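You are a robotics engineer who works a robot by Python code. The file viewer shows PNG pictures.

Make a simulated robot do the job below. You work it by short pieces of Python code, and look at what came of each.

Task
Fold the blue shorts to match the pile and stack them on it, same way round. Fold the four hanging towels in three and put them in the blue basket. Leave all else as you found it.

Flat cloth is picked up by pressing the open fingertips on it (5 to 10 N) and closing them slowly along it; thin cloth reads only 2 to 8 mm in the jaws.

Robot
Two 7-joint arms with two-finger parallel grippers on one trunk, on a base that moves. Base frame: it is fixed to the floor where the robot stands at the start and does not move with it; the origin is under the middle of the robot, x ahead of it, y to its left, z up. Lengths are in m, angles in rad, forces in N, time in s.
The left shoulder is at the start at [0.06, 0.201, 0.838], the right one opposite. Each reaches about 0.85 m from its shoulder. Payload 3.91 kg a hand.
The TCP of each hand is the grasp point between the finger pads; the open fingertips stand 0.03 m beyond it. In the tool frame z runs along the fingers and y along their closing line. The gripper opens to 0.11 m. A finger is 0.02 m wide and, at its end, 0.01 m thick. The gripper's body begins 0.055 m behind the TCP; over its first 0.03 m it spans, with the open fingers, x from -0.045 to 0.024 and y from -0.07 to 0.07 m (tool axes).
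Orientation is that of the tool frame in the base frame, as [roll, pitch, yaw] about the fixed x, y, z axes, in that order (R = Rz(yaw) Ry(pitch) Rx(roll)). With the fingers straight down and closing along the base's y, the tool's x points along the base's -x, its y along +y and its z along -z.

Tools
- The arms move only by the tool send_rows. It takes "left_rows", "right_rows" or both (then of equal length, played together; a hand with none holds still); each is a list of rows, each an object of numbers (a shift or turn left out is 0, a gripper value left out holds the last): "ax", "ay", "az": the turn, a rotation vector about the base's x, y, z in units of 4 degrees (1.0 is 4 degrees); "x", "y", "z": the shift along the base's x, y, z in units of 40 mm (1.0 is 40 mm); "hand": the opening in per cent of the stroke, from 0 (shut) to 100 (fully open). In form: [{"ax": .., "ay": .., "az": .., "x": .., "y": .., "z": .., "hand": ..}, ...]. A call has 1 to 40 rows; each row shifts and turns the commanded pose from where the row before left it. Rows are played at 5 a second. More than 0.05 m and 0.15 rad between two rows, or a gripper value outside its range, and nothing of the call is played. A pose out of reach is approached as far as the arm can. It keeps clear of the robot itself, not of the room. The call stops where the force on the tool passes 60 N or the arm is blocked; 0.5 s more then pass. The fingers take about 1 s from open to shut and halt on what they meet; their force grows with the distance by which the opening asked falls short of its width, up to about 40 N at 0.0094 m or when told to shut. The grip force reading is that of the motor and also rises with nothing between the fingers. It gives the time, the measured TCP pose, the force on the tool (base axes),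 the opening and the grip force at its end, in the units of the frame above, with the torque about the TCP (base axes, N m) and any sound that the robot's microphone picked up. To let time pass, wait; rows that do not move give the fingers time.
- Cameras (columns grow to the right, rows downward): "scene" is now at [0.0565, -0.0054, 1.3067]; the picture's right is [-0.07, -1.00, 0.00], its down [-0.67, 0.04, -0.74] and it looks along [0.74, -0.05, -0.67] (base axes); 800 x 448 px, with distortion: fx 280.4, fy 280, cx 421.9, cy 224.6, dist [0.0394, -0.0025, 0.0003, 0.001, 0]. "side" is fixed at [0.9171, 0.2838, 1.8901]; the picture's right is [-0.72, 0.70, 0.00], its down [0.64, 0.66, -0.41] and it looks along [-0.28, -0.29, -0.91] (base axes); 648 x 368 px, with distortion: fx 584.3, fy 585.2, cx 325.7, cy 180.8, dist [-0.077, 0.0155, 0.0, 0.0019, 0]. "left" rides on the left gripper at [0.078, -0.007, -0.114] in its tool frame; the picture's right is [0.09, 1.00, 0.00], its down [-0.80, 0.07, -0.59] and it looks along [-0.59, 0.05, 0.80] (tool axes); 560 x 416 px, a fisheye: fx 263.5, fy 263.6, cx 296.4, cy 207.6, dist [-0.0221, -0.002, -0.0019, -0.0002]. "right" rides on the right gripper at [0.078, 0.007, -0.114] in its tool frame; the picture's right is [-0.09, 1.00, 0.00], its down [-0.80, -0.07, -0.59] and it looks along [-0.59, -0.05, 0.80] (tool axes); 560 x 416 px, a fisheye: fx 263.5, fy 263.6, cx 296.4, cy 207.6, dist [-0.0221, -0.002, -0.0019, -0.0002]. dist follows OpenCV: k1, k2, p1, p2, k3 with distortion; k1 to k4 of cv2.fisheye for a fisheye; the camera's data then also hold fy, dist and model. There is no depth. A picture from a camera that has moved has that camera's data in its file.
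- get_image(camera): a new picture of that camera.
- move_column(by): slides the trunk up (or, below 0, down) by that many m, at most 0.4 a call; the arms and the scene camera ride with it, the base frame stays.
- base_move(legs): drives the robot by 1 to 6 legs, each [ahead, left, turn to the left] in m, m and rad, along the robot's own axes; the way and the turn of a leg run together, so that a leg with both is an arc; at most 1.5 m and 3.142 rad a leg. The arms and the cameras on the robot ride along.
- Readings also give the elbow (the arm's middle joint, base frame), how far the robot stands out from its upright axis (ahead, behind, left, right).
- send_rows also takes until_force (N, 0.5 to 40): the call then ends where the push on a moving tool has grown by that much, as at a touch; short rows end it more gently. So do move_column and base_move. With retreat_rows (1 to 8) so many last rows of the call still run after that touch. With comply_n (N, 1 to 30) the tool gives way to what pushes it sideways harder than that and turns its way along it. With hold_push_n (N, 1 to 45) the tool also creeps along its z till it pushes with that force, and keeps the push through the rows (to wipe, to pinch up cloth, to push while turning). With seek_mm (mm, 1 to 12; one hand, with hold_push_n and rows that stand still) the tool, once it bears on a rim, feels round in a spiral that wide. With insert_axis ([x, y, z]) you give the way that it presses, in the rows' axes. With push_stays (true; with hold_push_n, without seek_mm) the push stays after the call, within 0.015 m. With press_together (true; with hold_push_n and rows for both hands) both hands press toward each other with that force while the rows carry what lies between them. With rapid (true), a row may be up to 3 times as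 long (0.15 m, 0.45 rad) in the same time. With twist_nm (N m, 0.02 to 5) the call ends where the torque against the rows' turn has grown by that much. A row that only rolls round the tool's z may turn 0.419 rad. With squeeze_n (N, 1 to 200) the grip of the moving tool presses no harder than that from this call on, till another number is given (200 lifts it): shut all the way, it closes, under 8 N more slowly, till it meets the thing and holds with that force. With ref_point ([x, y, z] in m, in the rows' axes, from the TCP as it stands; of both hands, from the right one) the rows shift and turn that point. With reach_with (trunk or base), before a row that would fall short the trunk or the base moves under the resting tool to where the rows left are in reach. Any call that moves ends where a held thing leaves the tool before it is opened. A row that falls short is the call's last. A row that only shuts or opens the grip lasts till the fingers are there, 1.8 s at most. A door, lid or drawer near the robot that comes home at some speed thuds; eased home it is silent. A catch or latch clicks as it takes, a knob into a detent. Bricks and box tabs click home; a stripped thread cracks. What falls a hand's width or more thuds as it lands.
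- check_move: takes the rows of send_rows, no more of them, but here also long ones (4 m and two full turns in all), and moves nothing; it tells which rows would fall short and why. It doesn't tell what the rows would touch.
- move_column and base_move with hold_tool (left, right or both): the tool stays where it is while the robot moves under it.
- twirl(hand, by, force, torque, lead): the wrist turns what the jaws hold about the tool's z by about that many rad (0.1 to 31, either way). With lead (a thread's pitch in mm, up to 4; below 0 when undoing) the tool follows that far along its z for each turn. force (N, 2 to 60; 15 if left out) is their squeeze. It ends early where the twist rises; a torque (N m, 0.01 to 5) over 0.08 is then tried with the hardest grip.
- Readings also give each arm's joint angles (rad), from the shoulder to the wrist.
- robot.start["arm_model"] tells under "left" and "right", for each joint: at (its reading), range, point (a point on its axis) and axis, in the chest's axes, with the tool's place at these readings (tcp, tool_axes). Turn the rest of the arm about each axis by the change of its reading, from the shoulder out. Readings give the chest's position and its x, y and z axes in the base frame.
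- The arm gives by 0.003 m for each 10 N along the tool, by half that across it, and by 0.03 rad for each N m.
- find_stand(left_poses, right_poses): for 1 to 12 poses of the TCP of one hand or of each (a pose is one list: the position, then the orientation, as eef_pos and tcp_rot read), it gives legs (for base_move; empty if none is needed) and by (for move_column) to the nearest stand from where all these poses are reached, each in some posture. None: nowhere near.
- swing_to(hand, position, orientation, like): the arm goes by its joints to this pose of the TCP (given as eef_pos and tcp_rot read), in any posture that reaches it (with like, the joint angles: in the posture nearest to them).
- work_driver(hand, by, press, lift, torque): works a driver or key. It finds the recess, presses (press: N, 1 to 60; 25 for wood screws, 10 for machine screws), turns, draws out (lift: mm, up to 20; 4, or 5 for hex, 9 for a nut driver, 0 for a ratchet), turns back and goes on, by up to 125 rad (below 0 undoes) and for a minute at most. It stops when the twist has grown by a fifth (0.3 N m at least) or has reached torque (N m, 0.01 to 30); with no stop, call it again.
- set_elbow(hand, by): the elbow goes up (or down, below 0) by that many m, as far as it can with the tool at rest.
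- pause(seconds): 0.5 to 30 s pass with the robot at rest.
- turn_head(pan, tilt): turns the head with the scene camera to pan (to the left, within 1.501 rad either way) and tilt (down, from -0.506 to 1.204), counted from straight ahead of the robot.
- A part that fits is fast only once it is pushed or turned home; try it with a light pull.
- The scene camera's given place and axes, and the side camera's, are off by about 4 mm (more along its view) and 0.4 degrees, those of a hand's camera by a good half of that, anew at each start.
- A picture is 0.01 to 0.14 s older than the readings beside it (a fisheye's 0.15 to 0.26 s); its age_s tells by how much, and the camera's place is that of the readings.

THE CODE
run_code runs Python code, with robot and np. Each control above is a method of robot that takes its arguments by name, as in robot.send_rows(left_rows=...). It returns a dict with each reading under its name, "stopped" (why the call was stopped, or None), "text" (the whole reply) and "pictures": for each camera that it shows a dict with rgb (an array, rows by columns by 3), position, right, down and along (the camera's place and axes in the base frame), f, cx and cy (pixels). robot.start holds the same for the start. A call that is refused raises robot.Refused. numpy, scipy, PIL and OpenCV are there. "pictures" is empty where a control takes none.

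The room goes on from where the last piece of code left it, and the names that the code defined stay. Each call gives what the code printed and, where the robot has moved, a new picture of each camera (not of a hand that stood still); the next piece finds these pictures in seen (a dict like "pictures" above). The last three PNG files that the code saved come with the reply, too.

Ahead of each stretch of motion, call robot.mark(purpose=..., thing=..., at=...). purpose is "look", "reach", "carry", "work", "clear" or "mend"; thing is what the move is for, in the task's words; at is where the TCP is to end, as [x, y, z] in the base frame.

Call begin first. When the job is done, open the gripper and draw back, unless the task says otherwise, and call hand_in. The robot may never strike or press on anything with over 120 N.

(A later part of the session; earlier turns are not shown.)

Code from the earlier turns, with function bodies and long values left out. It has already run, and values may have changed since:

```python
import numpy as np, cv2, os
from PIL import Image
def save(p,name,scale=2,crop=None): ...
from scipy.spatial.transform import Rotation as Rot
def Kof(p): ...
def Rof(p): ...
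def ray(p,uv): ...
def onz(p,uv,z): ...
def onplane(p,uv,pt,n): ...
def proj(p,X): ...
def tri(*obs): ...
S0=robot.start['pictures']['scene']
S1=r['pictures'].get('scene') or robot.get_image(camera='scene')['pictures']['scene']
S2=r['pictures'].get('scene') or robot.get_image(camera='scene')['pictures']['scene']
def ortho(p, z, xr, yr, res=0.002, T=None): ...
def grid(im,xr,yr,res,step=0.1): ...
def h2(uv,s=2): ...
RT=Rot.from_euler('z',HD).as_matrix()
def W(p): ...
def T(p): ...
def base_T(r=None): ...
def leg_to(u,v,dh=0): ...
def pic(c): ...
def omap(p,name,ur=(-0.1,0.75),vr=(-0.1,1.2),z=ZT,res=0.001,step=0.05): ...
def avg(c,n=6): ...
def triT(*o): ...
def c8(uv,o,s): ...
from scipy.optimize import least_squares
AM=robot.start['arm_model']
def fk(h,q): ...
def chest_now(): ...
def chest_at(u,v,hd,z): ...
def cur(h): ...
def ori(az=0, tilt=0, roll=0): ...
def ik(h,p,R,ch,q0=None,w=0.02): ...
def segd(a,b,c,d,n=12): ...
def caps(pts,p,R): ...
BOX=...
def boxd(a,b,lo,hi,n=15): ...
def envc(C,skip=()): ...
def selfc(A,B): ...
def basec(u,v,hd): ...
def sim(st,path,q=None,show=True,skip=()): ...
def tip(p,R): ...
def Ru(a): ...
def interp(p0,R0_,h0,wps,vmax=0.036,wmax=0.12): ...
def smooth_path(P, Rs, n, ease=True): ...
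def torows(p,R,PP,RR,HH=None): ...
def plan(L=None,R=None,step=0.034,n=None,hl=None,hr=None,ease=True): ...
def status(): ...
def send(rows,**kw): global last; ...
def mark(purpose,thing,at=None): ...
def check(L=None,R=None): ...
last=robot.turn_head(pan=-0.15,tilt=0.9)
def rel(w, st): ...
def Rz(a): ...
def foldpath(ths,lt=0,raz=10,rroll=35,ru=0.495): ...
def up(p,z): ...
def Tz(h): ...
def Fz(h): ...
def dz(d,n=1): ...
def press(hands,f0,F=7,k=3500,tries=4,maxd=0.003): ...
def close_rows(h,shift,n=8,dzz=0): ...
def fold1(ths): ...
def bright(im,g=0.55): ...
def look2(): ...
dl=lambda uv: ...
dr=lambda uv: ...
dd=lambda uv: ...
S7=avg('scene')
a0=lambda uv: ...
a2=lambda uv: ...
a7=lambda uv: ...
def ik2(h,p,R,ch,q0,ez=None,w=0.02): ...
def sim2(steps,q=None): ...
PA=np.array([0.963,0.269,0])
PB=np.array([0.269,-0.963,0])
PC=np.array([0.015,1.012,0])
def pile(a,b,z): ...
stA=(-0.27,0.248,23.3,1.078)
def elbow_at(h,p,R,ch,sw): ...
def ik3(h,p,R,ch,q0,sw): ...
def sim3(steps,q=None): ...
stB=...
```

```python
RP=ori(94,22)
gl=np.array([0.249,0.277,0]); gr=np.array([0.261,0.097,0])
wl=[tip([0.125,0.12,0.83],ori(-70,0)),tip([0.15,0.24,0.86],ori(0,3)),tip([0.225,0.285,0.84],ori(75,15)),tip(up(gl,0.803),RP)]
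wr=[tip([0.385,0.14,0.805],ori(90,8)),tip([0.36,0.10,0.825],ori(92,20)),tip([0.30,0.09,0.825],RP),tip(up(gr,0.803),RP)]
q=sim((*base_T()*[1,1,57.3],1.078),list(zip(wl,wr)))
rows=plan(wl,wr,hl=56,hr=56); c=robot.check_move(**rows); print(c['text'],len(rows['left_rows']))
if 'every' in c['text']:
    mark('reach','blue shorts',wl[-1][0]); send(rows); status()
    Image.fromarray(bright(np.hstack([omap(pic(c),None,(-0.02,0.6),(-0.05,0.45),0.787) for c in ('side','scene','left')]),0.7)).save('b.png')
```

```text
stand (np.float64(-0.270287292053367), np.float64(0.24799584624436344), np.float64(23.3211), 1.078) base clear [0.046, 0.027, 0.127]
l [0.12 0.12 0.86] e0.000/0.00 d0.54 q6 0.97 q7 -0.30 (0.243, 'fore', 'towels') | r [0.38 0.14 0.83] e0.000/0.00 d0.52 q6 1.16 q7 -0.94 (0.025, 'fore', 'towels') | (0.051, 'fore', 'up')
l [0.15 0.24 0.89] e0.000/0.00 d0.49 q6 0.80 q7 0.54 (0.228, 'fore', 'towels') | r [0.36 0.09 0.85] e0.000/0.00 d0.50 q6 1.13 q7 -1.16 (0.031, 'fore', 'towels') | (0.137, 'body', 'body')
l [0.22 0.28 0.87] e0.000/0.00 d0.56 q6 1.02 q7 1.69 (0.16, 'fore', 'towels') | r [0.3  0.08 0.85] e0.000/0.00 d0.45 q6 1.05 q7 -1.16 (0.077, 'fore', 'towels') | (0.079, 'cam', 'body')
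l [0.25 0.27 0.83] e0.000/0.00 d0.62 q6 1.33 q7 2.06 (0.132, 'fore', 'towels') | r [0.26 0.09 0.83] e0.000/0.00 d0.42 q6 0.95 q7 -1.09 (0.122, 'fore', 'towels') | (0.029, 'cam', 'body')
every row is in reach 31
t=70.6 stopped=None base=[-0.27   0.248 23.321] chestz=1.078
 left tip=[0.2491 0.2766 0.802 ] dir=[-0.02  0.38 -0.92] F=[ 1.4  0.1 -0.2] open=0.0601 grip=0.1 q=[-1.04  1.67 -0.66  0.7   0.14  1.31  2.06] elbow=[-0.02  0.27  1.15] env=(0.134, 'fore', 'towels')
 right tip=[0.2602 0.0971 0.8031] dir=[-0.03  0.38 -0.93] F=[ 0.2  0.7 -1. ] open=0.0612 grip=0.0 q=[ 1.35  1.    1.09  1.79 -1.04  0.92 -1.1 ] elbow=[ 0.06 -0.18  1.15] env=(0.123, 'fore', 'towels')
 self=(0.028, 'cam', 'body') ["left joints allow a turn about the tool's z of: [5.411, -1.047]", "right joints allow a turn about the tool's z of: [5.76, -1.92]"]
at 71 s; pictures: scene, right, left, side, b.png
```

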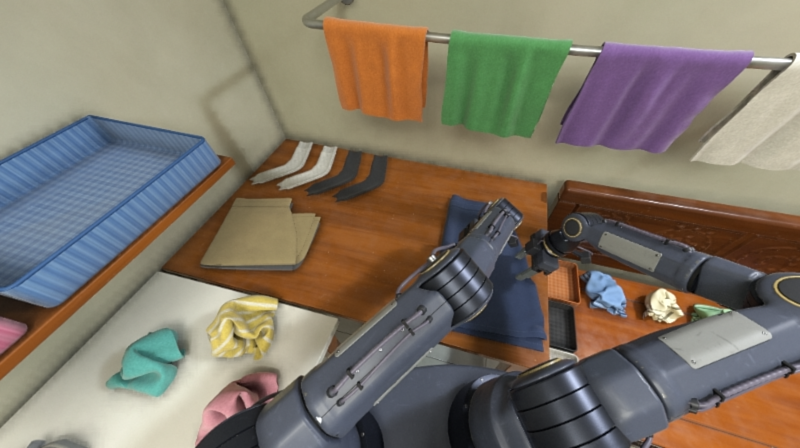

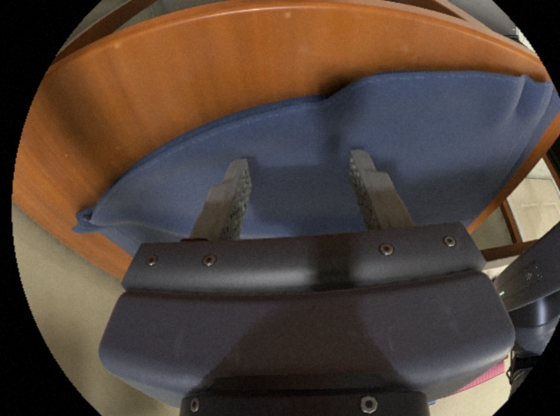

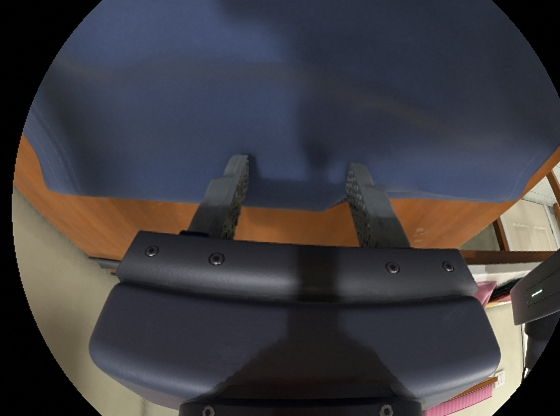

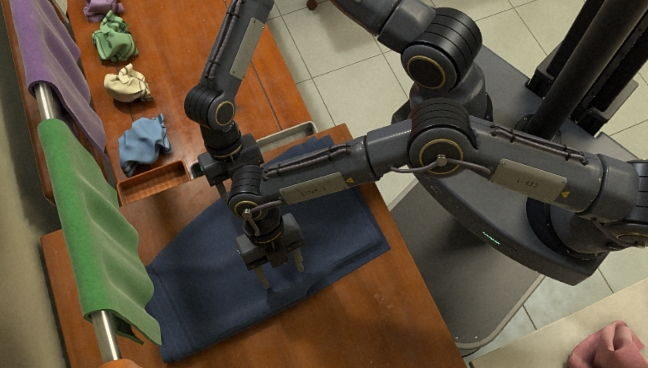

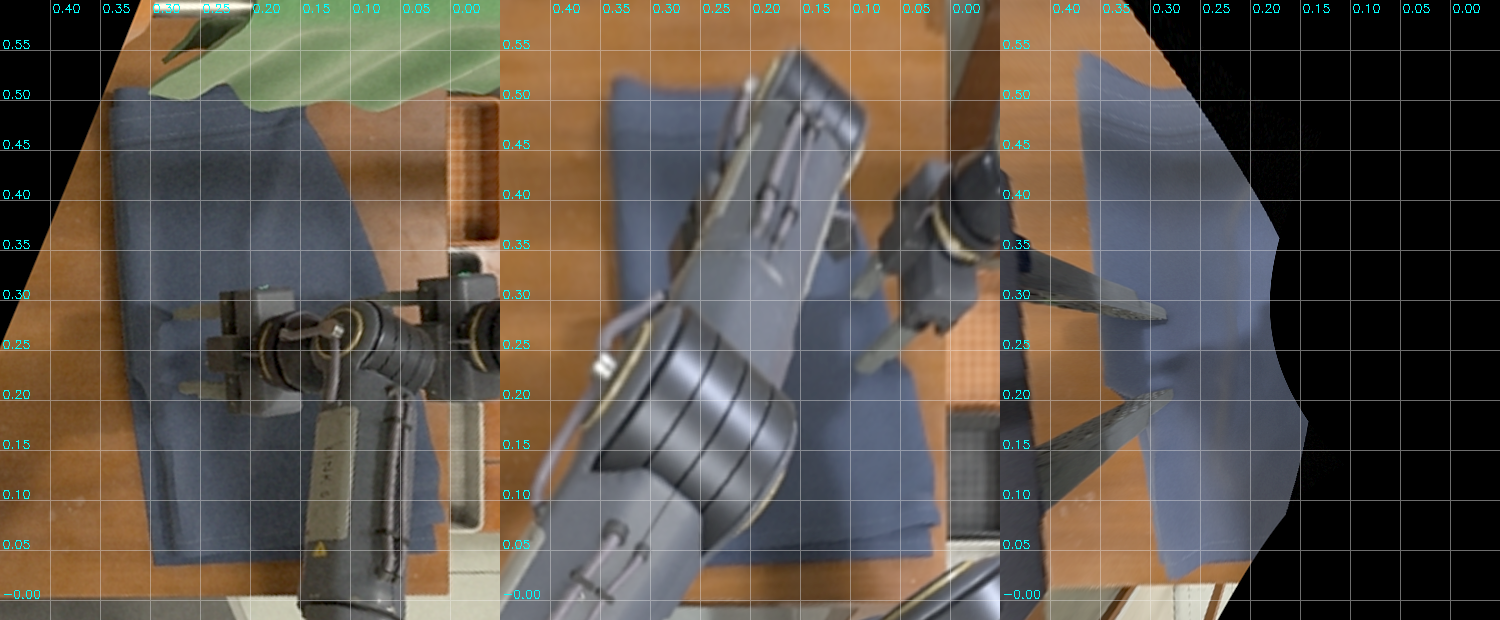

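```python
f0={h:Fz(h) for h in ('left','right')}
mark('reach','blue shorts',up(gl,0.815))
send({h+'_rows':dz(0.7875-Tz(h)[2],4) for h in ('left','right')})
print({h:(round(Tz(h)[2],4),round(Fz(h)-f0[h],1)) for h in f0})
press(('left','right'),f0,F=8,maxd=0.0025)
mark('work','blue shorts',cur('left')[0])
send({'left_rows':close_rows('left',(0,0),10),'right_rows':close_rows('right',(0,0),10)}); status()
save(bright(pic('left')['rgb']),'a.png',3,(100,20,500,260)); save(bright(pic('right')['rgb']),'b.png',3,(100,20,500,260)); save(bright(pic('side')['rgb']),'c.png',4,(130,110,410,368))
```

```text
{'left': (np.float64(0.7889), 1.8), 'right': (np.float64(0.7883), 3.0)}
{'left': (np.float64(0.7879), 5.2), 'right': (np.float64(0.7878), 6.1)}
{'left': (np.float64(0.7878), 7.4), 'right': (np.float64(0.7879), 4.7)}
{'left': (np.float64(0.7879), 6.5), 'right': (np.float64(0.7875), 9.0)}
t=82.4 stopped=None base=[-0.27   0.248 23.321] chestz=1.078
 left tip=[0.2501 0.2765 0.7881] dir=[-0.01  0.38 -0.93] F=[ 2.1 -0.2  5.9] open=0.0065 grip=4.6 q=[-1.03  1.69 -0.66  0.7   0.14  1.28  2.06] elbow=[-0.02  0.27  1.14] env=(0.142, 'fore', 'towels')
 right tip=[0.2607 0.0978 0.7878] dir=[-0.02  0.38 -0.92] F=[0.6 2.4 6.2] open=0.0068 grip=32.6 q=[ 1.34  1.03  1.06  1.78 -1.06  0.89 -1.11] elbow=[ 0.06 -0.18  1.15] env=(0.132, 'fore', 'towels')
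 self=(0.028, 'cam', 'body') ["left joints allow a turn about the tool's z of: [5.411, -1.047]", "right joints allow a turn about the tool's z of: [5.76, -1.92]"]
at 82 s; pictures: scene, right, left, side, a.png, b.png, c.png
```

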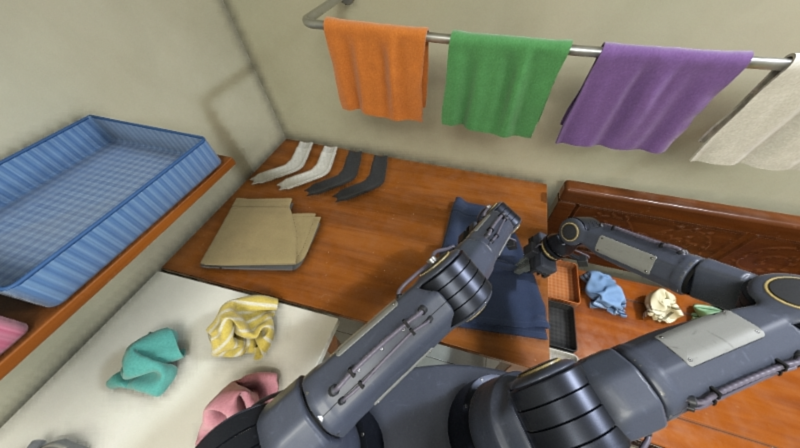

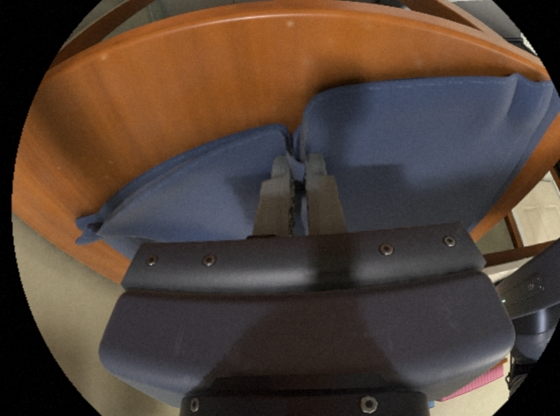

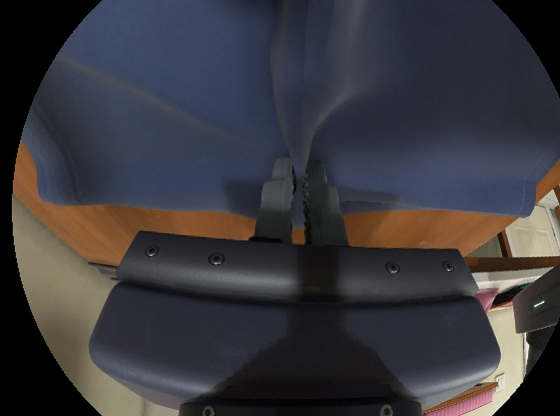

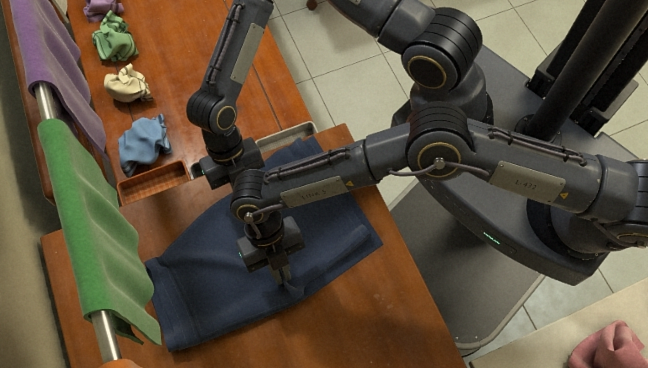

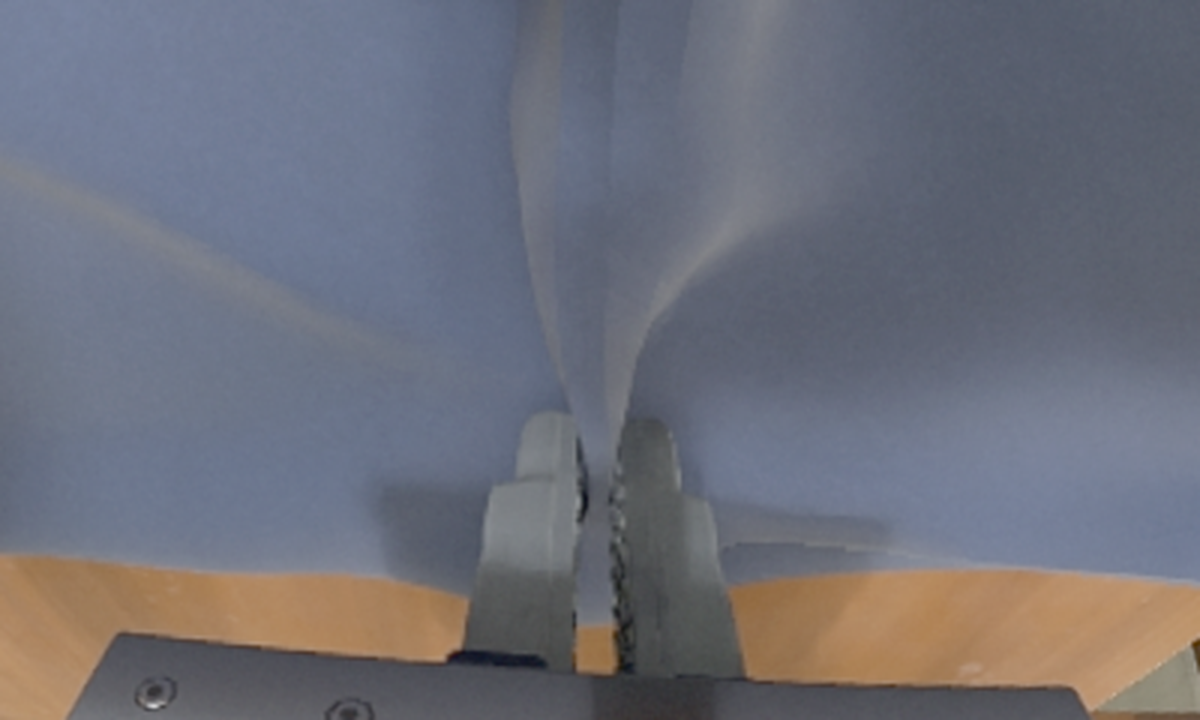

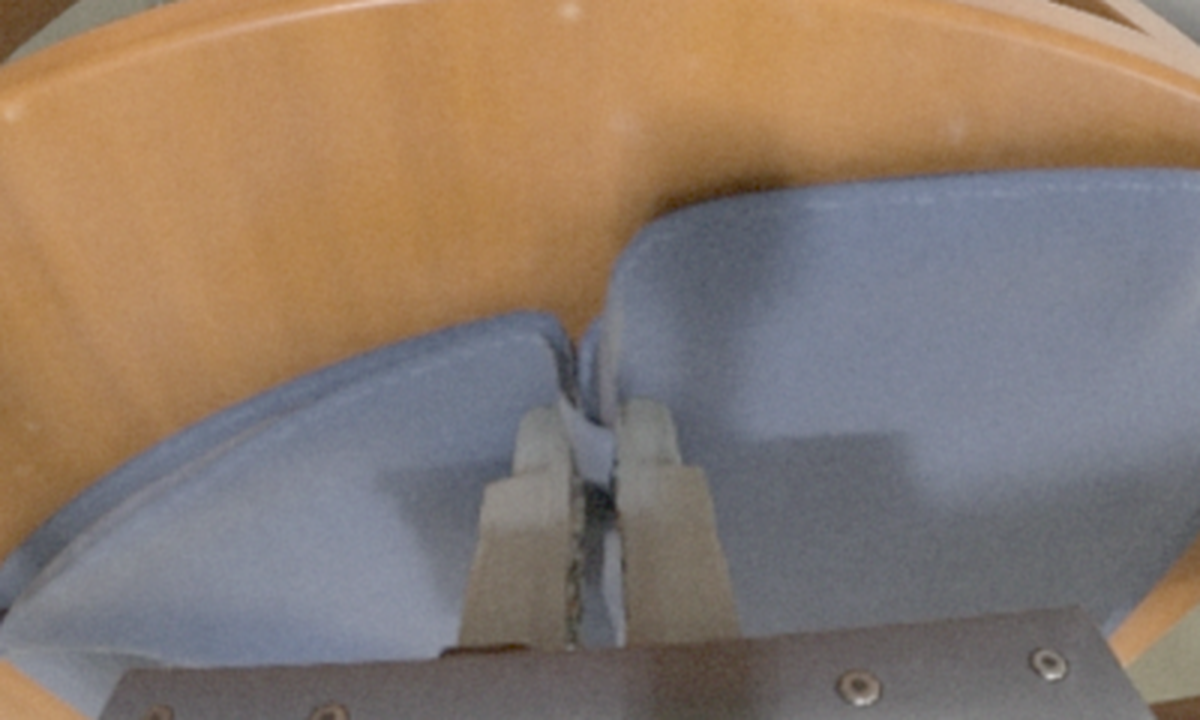

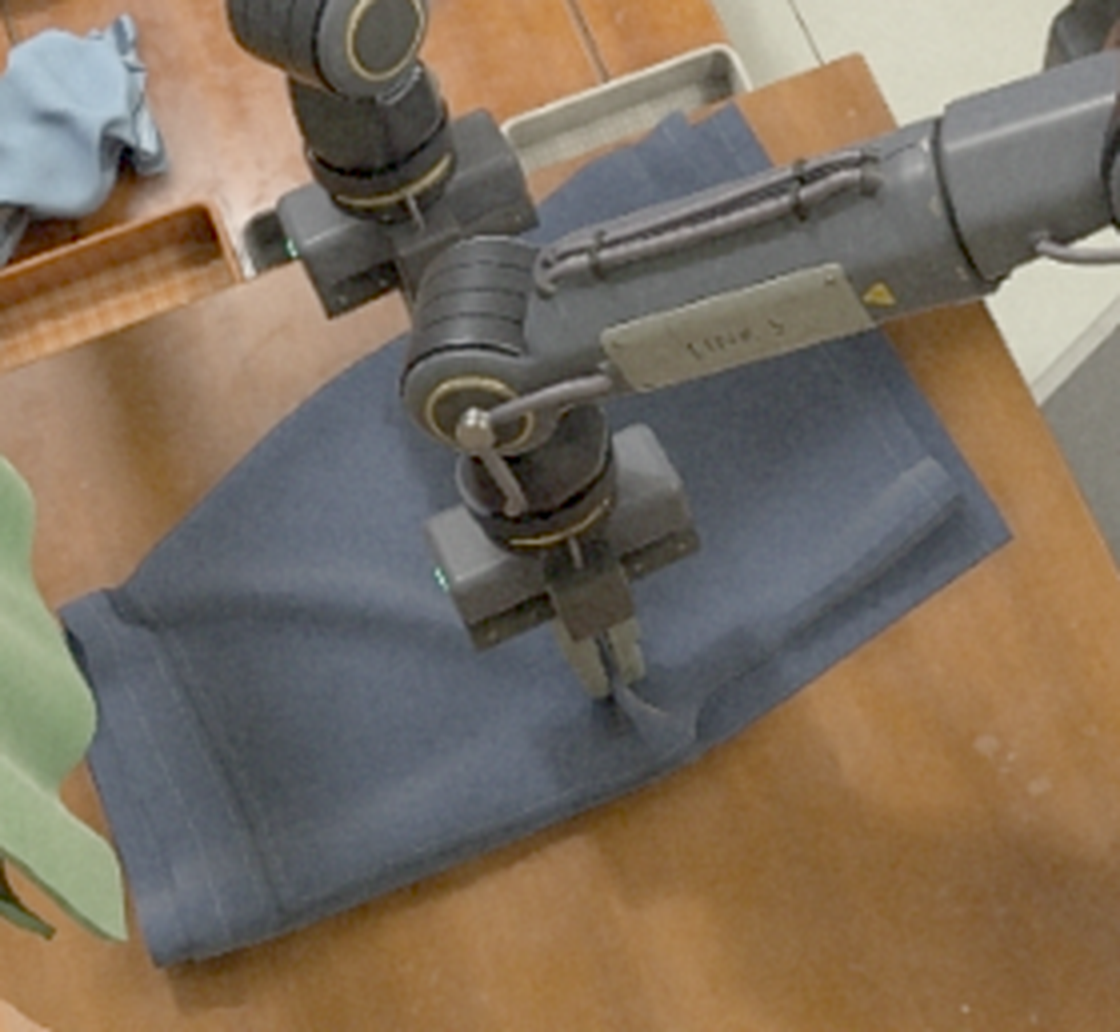

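```python
send({'left_rows':[dict(hand=0.0)],'right_rows':[dict(hand=0.0)]},squeeze_n=200)
print(last['left_grasp_force'],last['left_opening'],last['right_grasp_force'],last['right_opening'])
def Rv(a): return Rot.from_euler('y',-a,degrees=True).as_matrix()   # a>0: fingers swing toward +u
def RH(psi,phi,lean=22): return Rz(psi)@Rv(phi)@ori(90,lean)
gl=Tz('left');gr=Tz('right')
wl=[tip([0.25,0.285,0.87],RH(4,5))]; wr=[tip([0.261,0.105,0.87],RH(4,5))]
mark('carry','blue shorts',wl[-1][0]); send(plan(wl,wr,step=0.02)); status()
save(bright(pic('scene')['rgb']),'a.png',5,(380,150,600,380)); save(bright(pic('right')['rgb']),'b.png',2.5,(0,0,560,260)); save(bright(pic('side')['rgb']),'c.png',4,(130,110,410,368))
```

```text
4.3 0.0065 33.5 0.0068
t=84.5 stopped=None base=[-0.27   0.248 23.321] chestz=1.078
 left tip=[0.2491 0.285  0.8677] dir=[ 0.05  0.38 -0.92] F=[ 1.2  0.3 -1. ] open=0.0032 grip=40.0 q=[-1.11  1.5  -0.69  0.87  0.12  1.26  2.04] elbow=[-0.04  0.26  1.2 ] env=(0.129, 'fore', 'towels')
 right tip=[0.261  0.1045 0.8671] dir=[ 0.05  0.37 -0.93] F=[-0.3  1.  -1.3] open=0.0065 grip=31.7 q=[ 1.4   0.85  1.21  1.87 -0.97  0.92 -1.06] elbow=[ 0.03 -0.18  1.2 ] env=(0.118, 'fore', 'towels')
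 self=(0.029, 'cam', 'body') ["left joints allow a turn about the tool's z of: [5.411, -1.047]", "right joints allow a turn about the tool's z of: [5.585, -2.094]"]
at 85 s; pictures: scene, right, left, side, a.png, b.png, c.png
```

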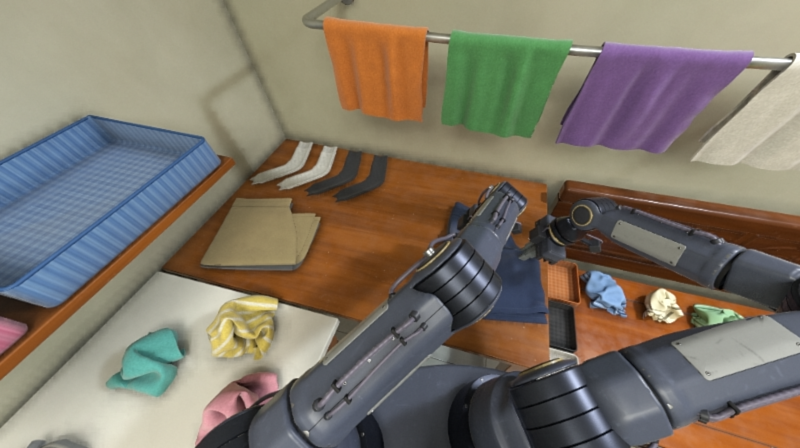

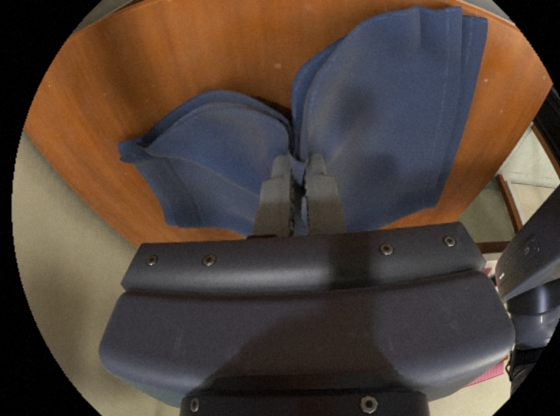

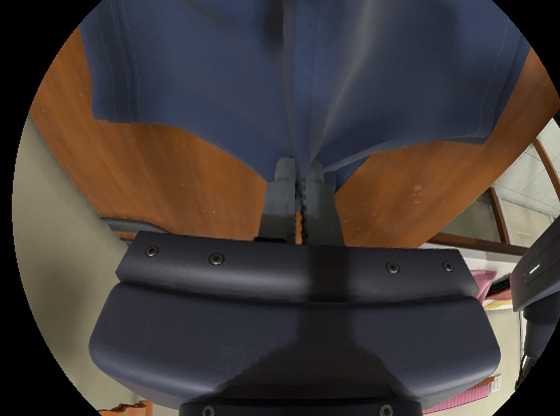

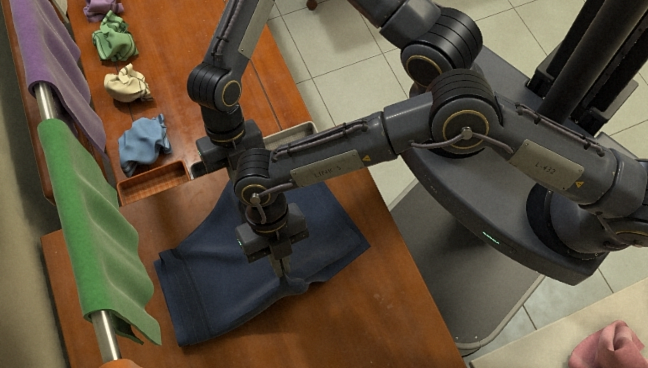

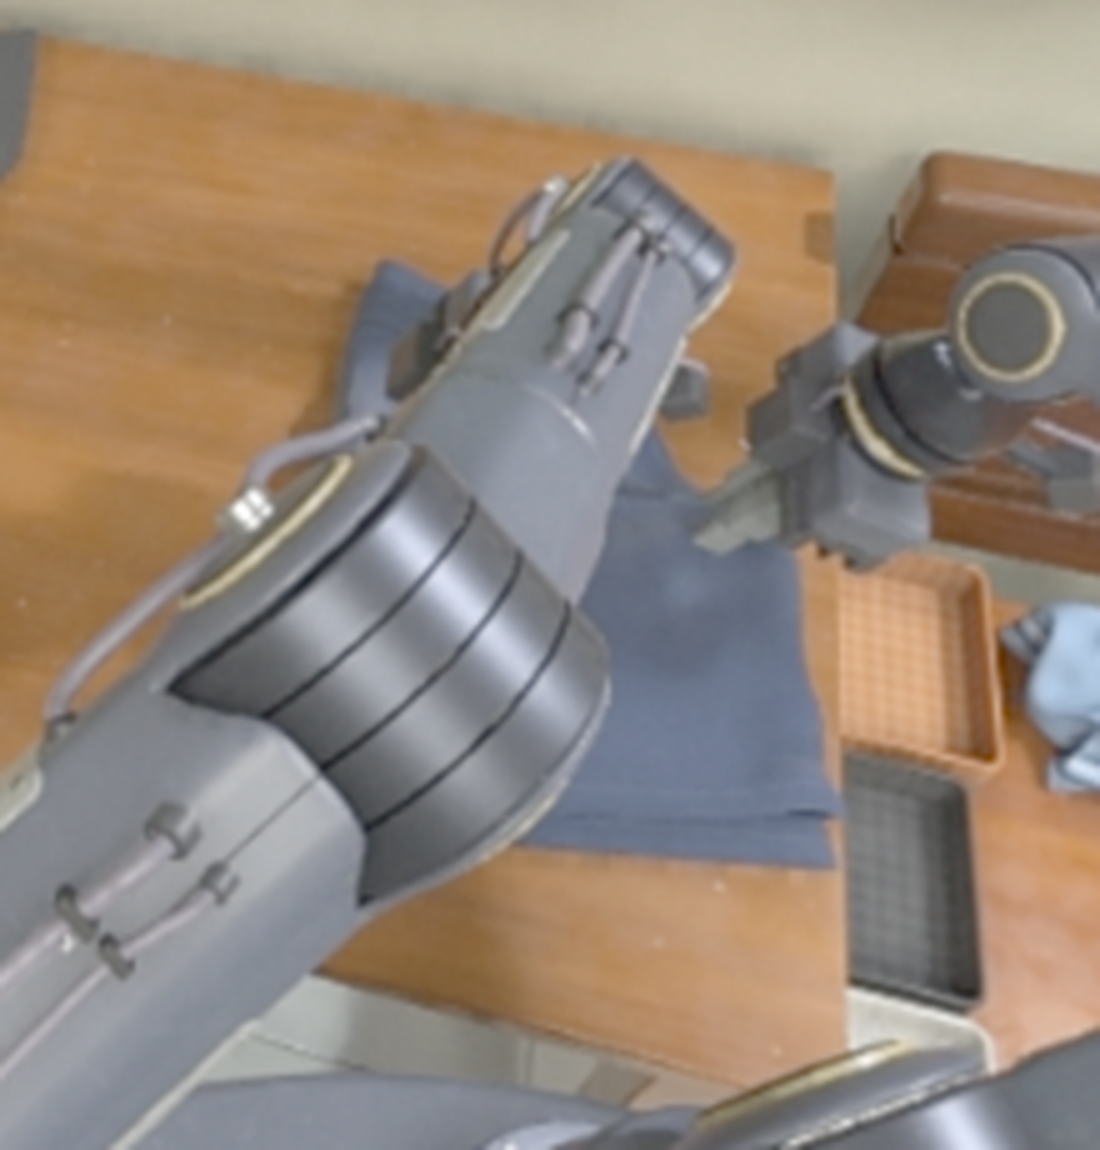

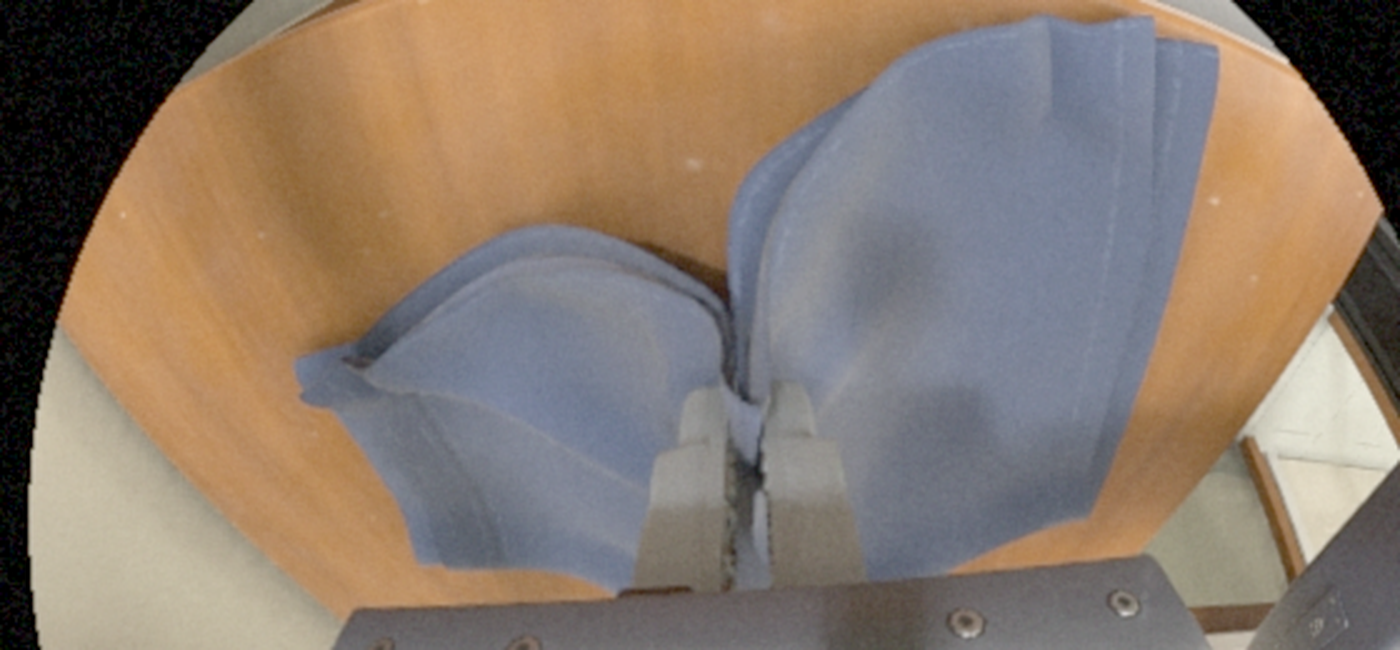

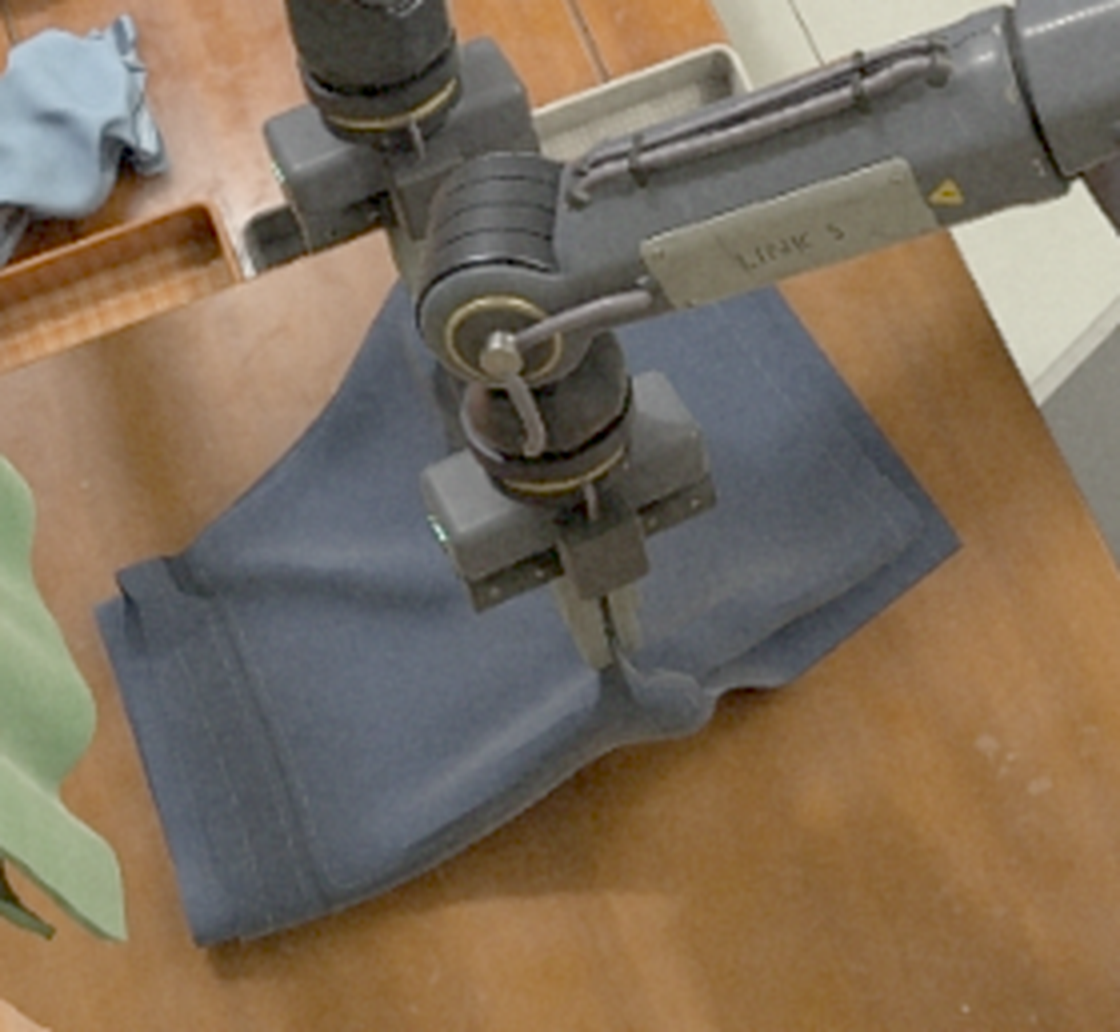

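```python
wl=[tip([0.25,0.33,0.95],RH(4,18)),tip([0.245,0.42,1.035],RH(6,40))]; wr=[tip([0.262,0.149,0.95],RH(4,18)),tip([0.263,0.239,1.035],RH(6,40))]
rows=plan(wl,wr,step=0.024); c=robot.check_move(**rows); print(c['text'])
q=sim((*base_T()*[1,1,57.3],1.078),list(zip(wl,wr)))
if 'every' in c['text']:
    mark('carry','blue shorts',wl[-1][0]); send(rows); status()
    save(bright(pic('scene')['rgb']),'a.png',5,(350,130,600,380)); save(bright(pic('right')['rgb']),'b.png',2.5,(0,0,560,260)); save(bright(pic('side')['rgb']),'c.png',4,(150,130,450,368))
```

```text
every row is in reach
stand (np.float64(-0.270287292053367), np.float64(0.24799584624436344), np.float64(23.3211), 1.078) base clear [0.046, 0.027, 0.127]
l [0.24 0.32 0.98] e0.000/0.00 d0.54 q6 1.00 q7 2.04 (0.119, 'body', 'towels') | r [0.25 0.14 0.98] e0.000/0.00 d0.35 q6 0.76 q7 -0.92 (0.107, 'body', 'towels') | (0.03, 'cam', 'body')
l [0.23 0.41 1.06] e0.000/0.00 d0.45 q6 0.55 q7 2.10 (0.156, 'body', 'towels') | r [0.25 0.23 1.06] e0.000/0.00 d0.30 q6 0.45 q7 -0.38 (0.138, 'body', 'towels') | (0.03, 'cam', 'body')
t=87.4 stopped=None base=[-0.27   0.248 23.321] chestz=1.078
 left tip=[0.2453 0.4201 1.0347] dir=[ 0.56  0.44 -0.71] F=[ 1.8  0.9 -3.5] open=0.0032 grip=40.4 q=[-1.45  1.09 -1.08  1.64 -0.01  0.54  2.12] elbow=[-0.17  0.27  1.33] env=(0.156, 'body', 'towels')
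 right tip=[0.2632 0.2393 1.0349] dir=[ 0.56  0.43 -0.71] F=[-0.6  1.5 -2.2] open=0.0065 grip=31.0 q=[ 1.31  0.26  1.4   2.21 -1.28  0.34 -0.43] elbow=[-0.04 -0.08  1.36] env=(0.138, 'body', 'towels')
 self=(0.03, 'cam', 'body') ["left joints allow a turn about the tool's z of: [5.934, -1.571]", "right joints allow a turn about the tool's z of: [5.76, -2.618]"]
at 88 s; pictures: scene, right, left, side, a.png, b.png, c.png
```

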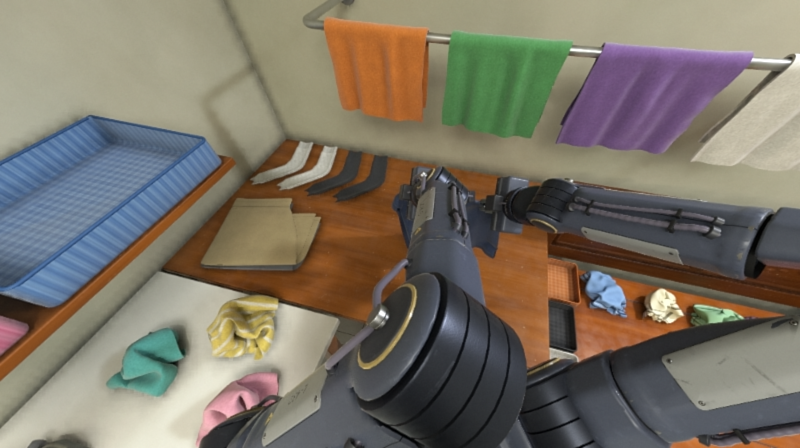

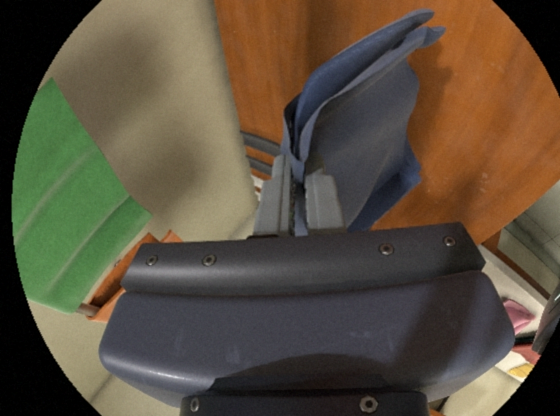

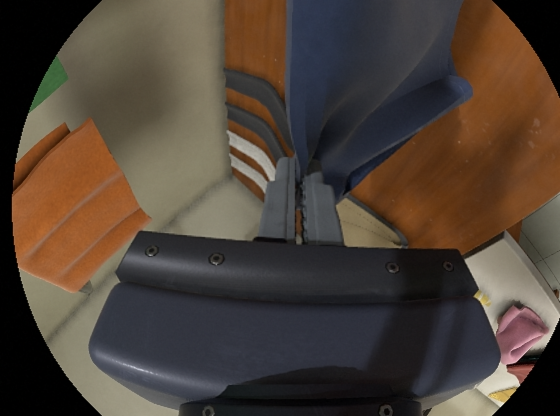

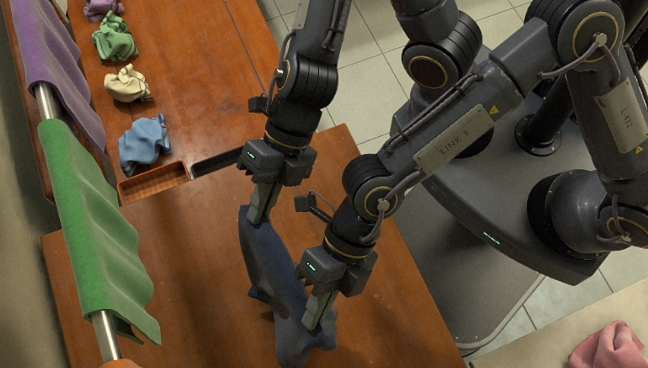

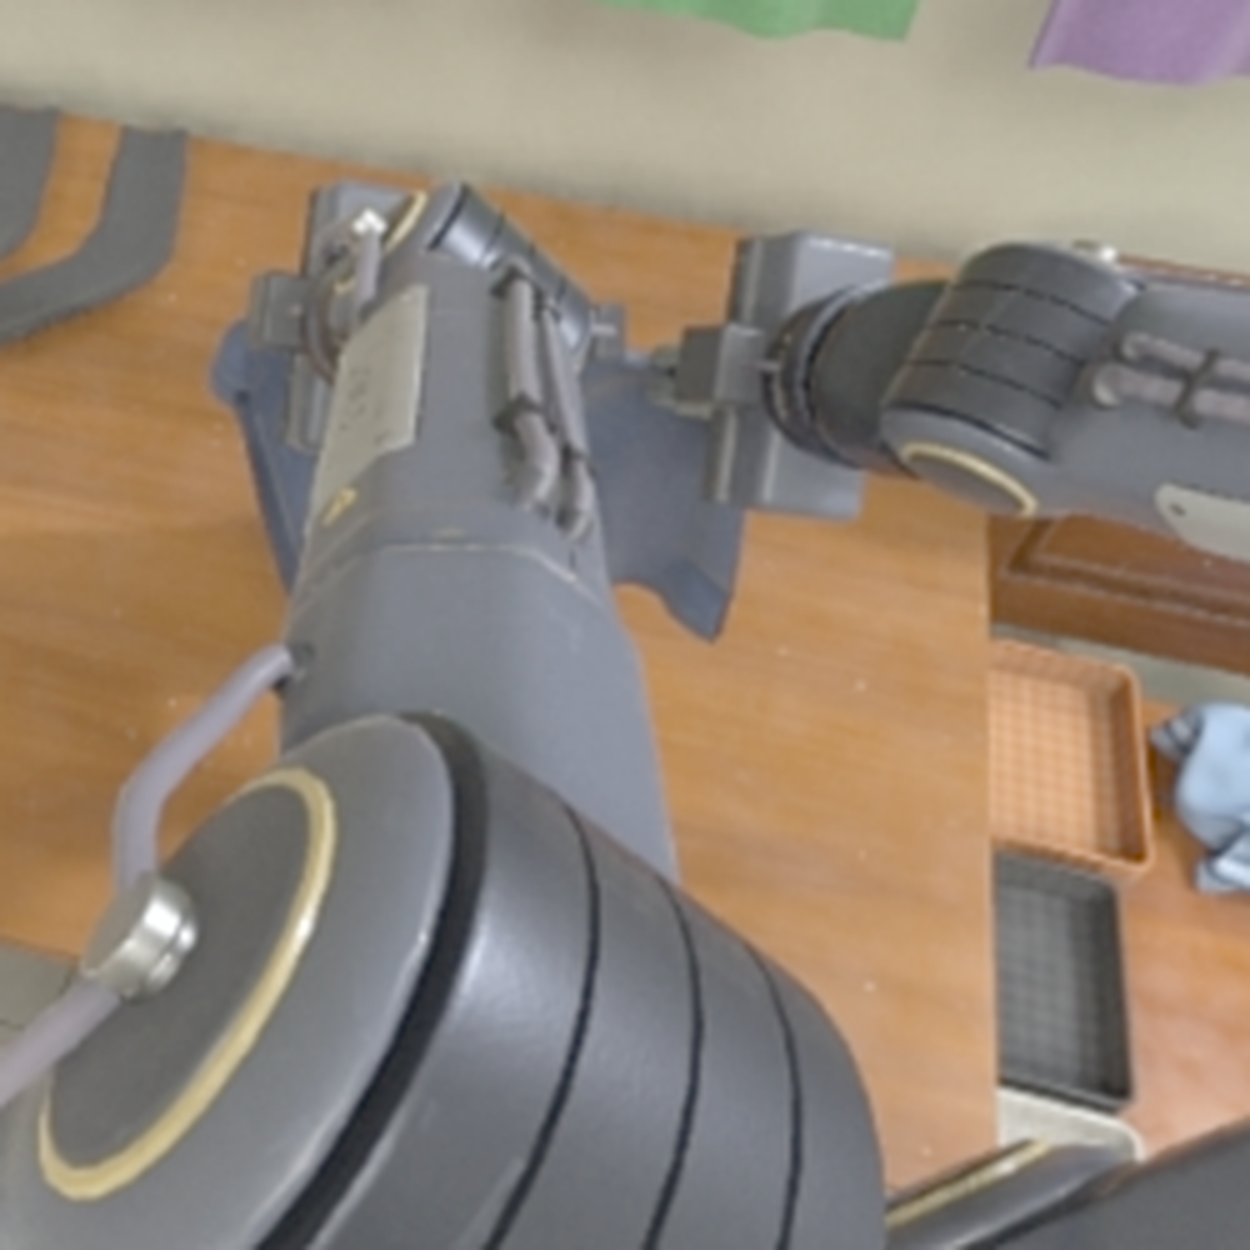

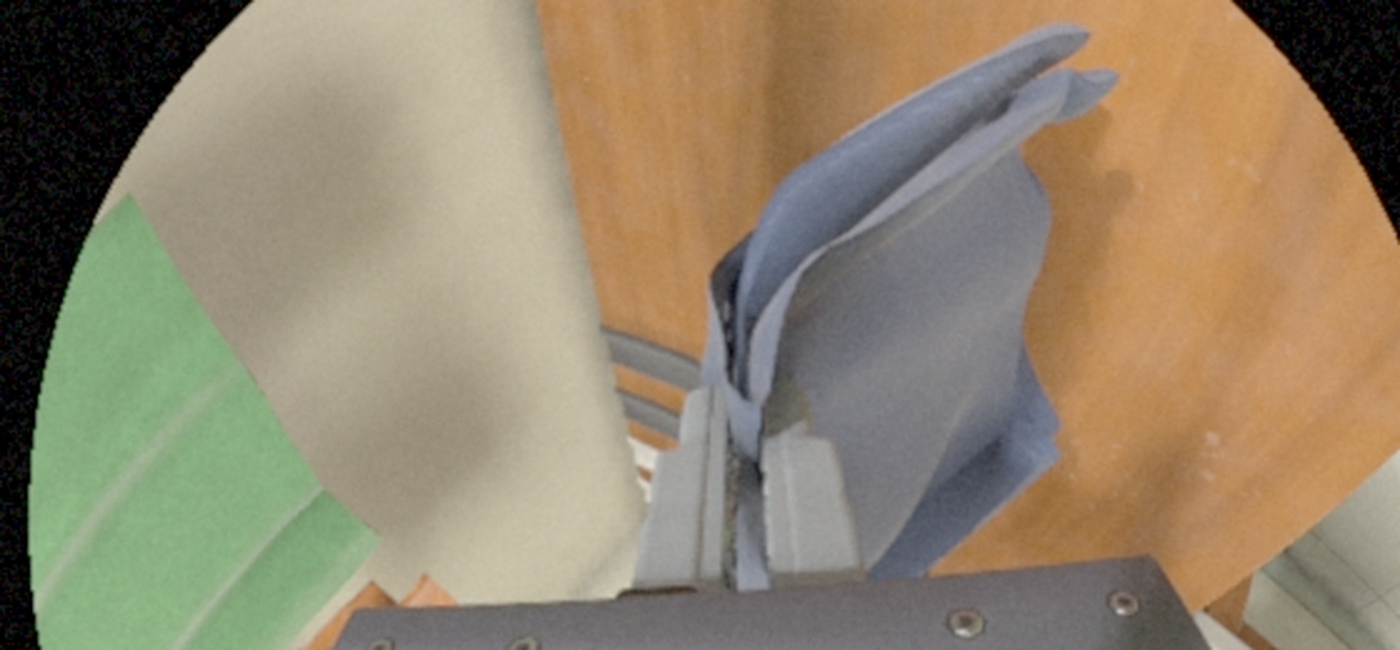

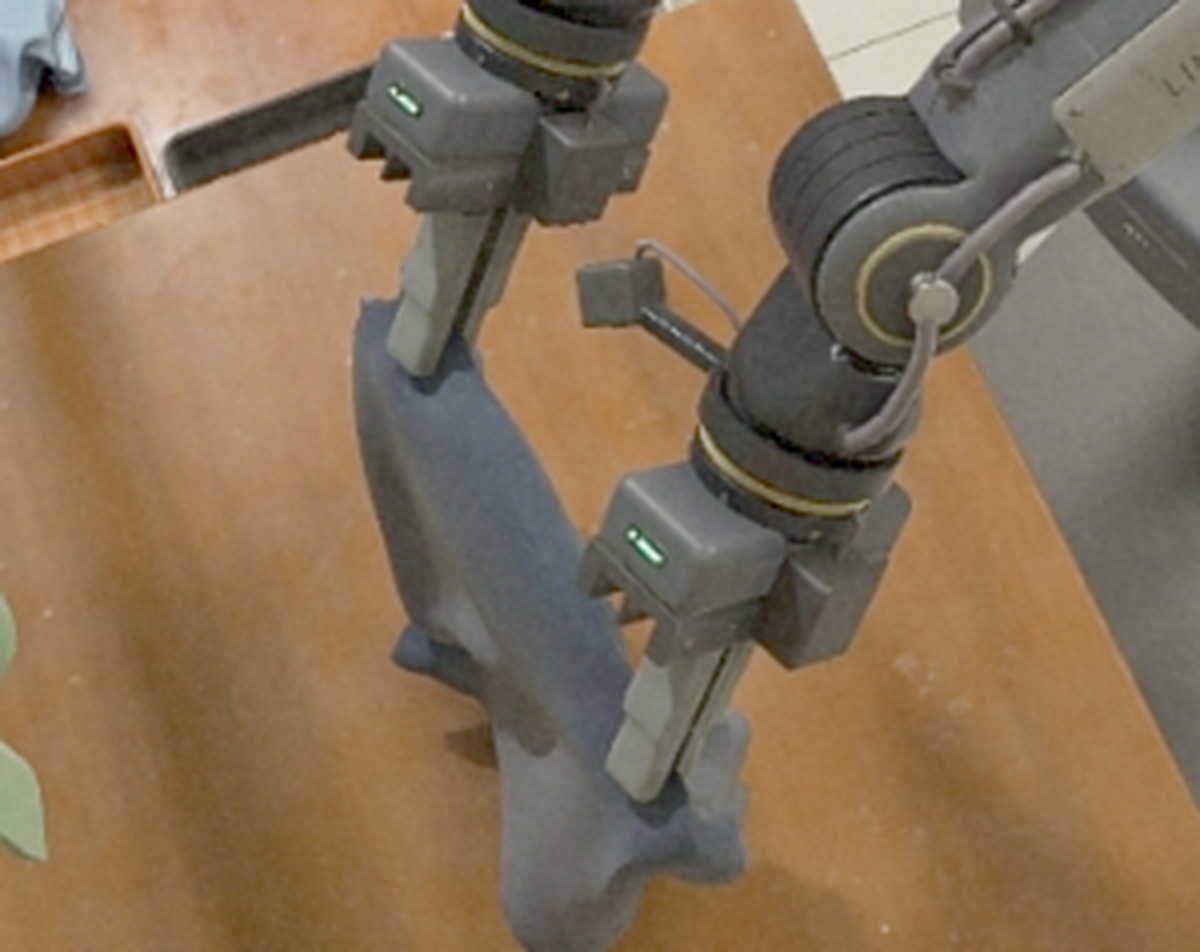

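```python
def swivel(h):
    c,C=chest_now(); P=fk(h,last[h+'_joint angles'])[2]@C.T+c; return swv(h,P)
def swv(h,P):
    n=P[5]-P[1]; n/=np.linalg.norm(n); upv=np.array([0,0,1.])-n[2]*n; upv/=np.linalg.norm(upv); out=np.cross(upv,n)*(1 if h=='left' else -1); e=P[3]-P[1]
    return round(float(np.degrees(np.arctan2(e@out,e@upv))),1)
print(swivel('left'),swivel('right'))
last=robot.set_elbow(hand='left',by=0.08); status(); print(swivel('left'))
```

```text
-36.8 38.8
t=91.1 stopped=None base=[-0.27   0.248 23.321] chestz=1.078
 left tip=[0.2453 0.4203 1.0346] dir=[ 0.56  0.44 -0.71] F=[ 2.   0.8 -3.4] open=0.0032 grip=40.4 q=[-1.26  0.89 -0.72  1.63 -0.64  0.63  2.59] elbow=[-0.15  0.34  1.36] env=(0.156, 'body', 'towels')
 right tip=[0.2632 0.2393 1.0347] dir=[ 0.56  0.43 -0.71] F=[-0.5  1.8 -2.4] open=0.0065 grip=31.4 q=[ 1.31  0.26  1.4   2.21 -1.28  0.33 -0.43] elbow=[-0.04 -0.08  1.36] env=(0.139, 'body', 'towels')
 self=(0.03, 'cam', 'body') ['left hand out of reach, approached as far as the arm can: row 1']
-16.2
at 91 s; pictures: scene, side
```

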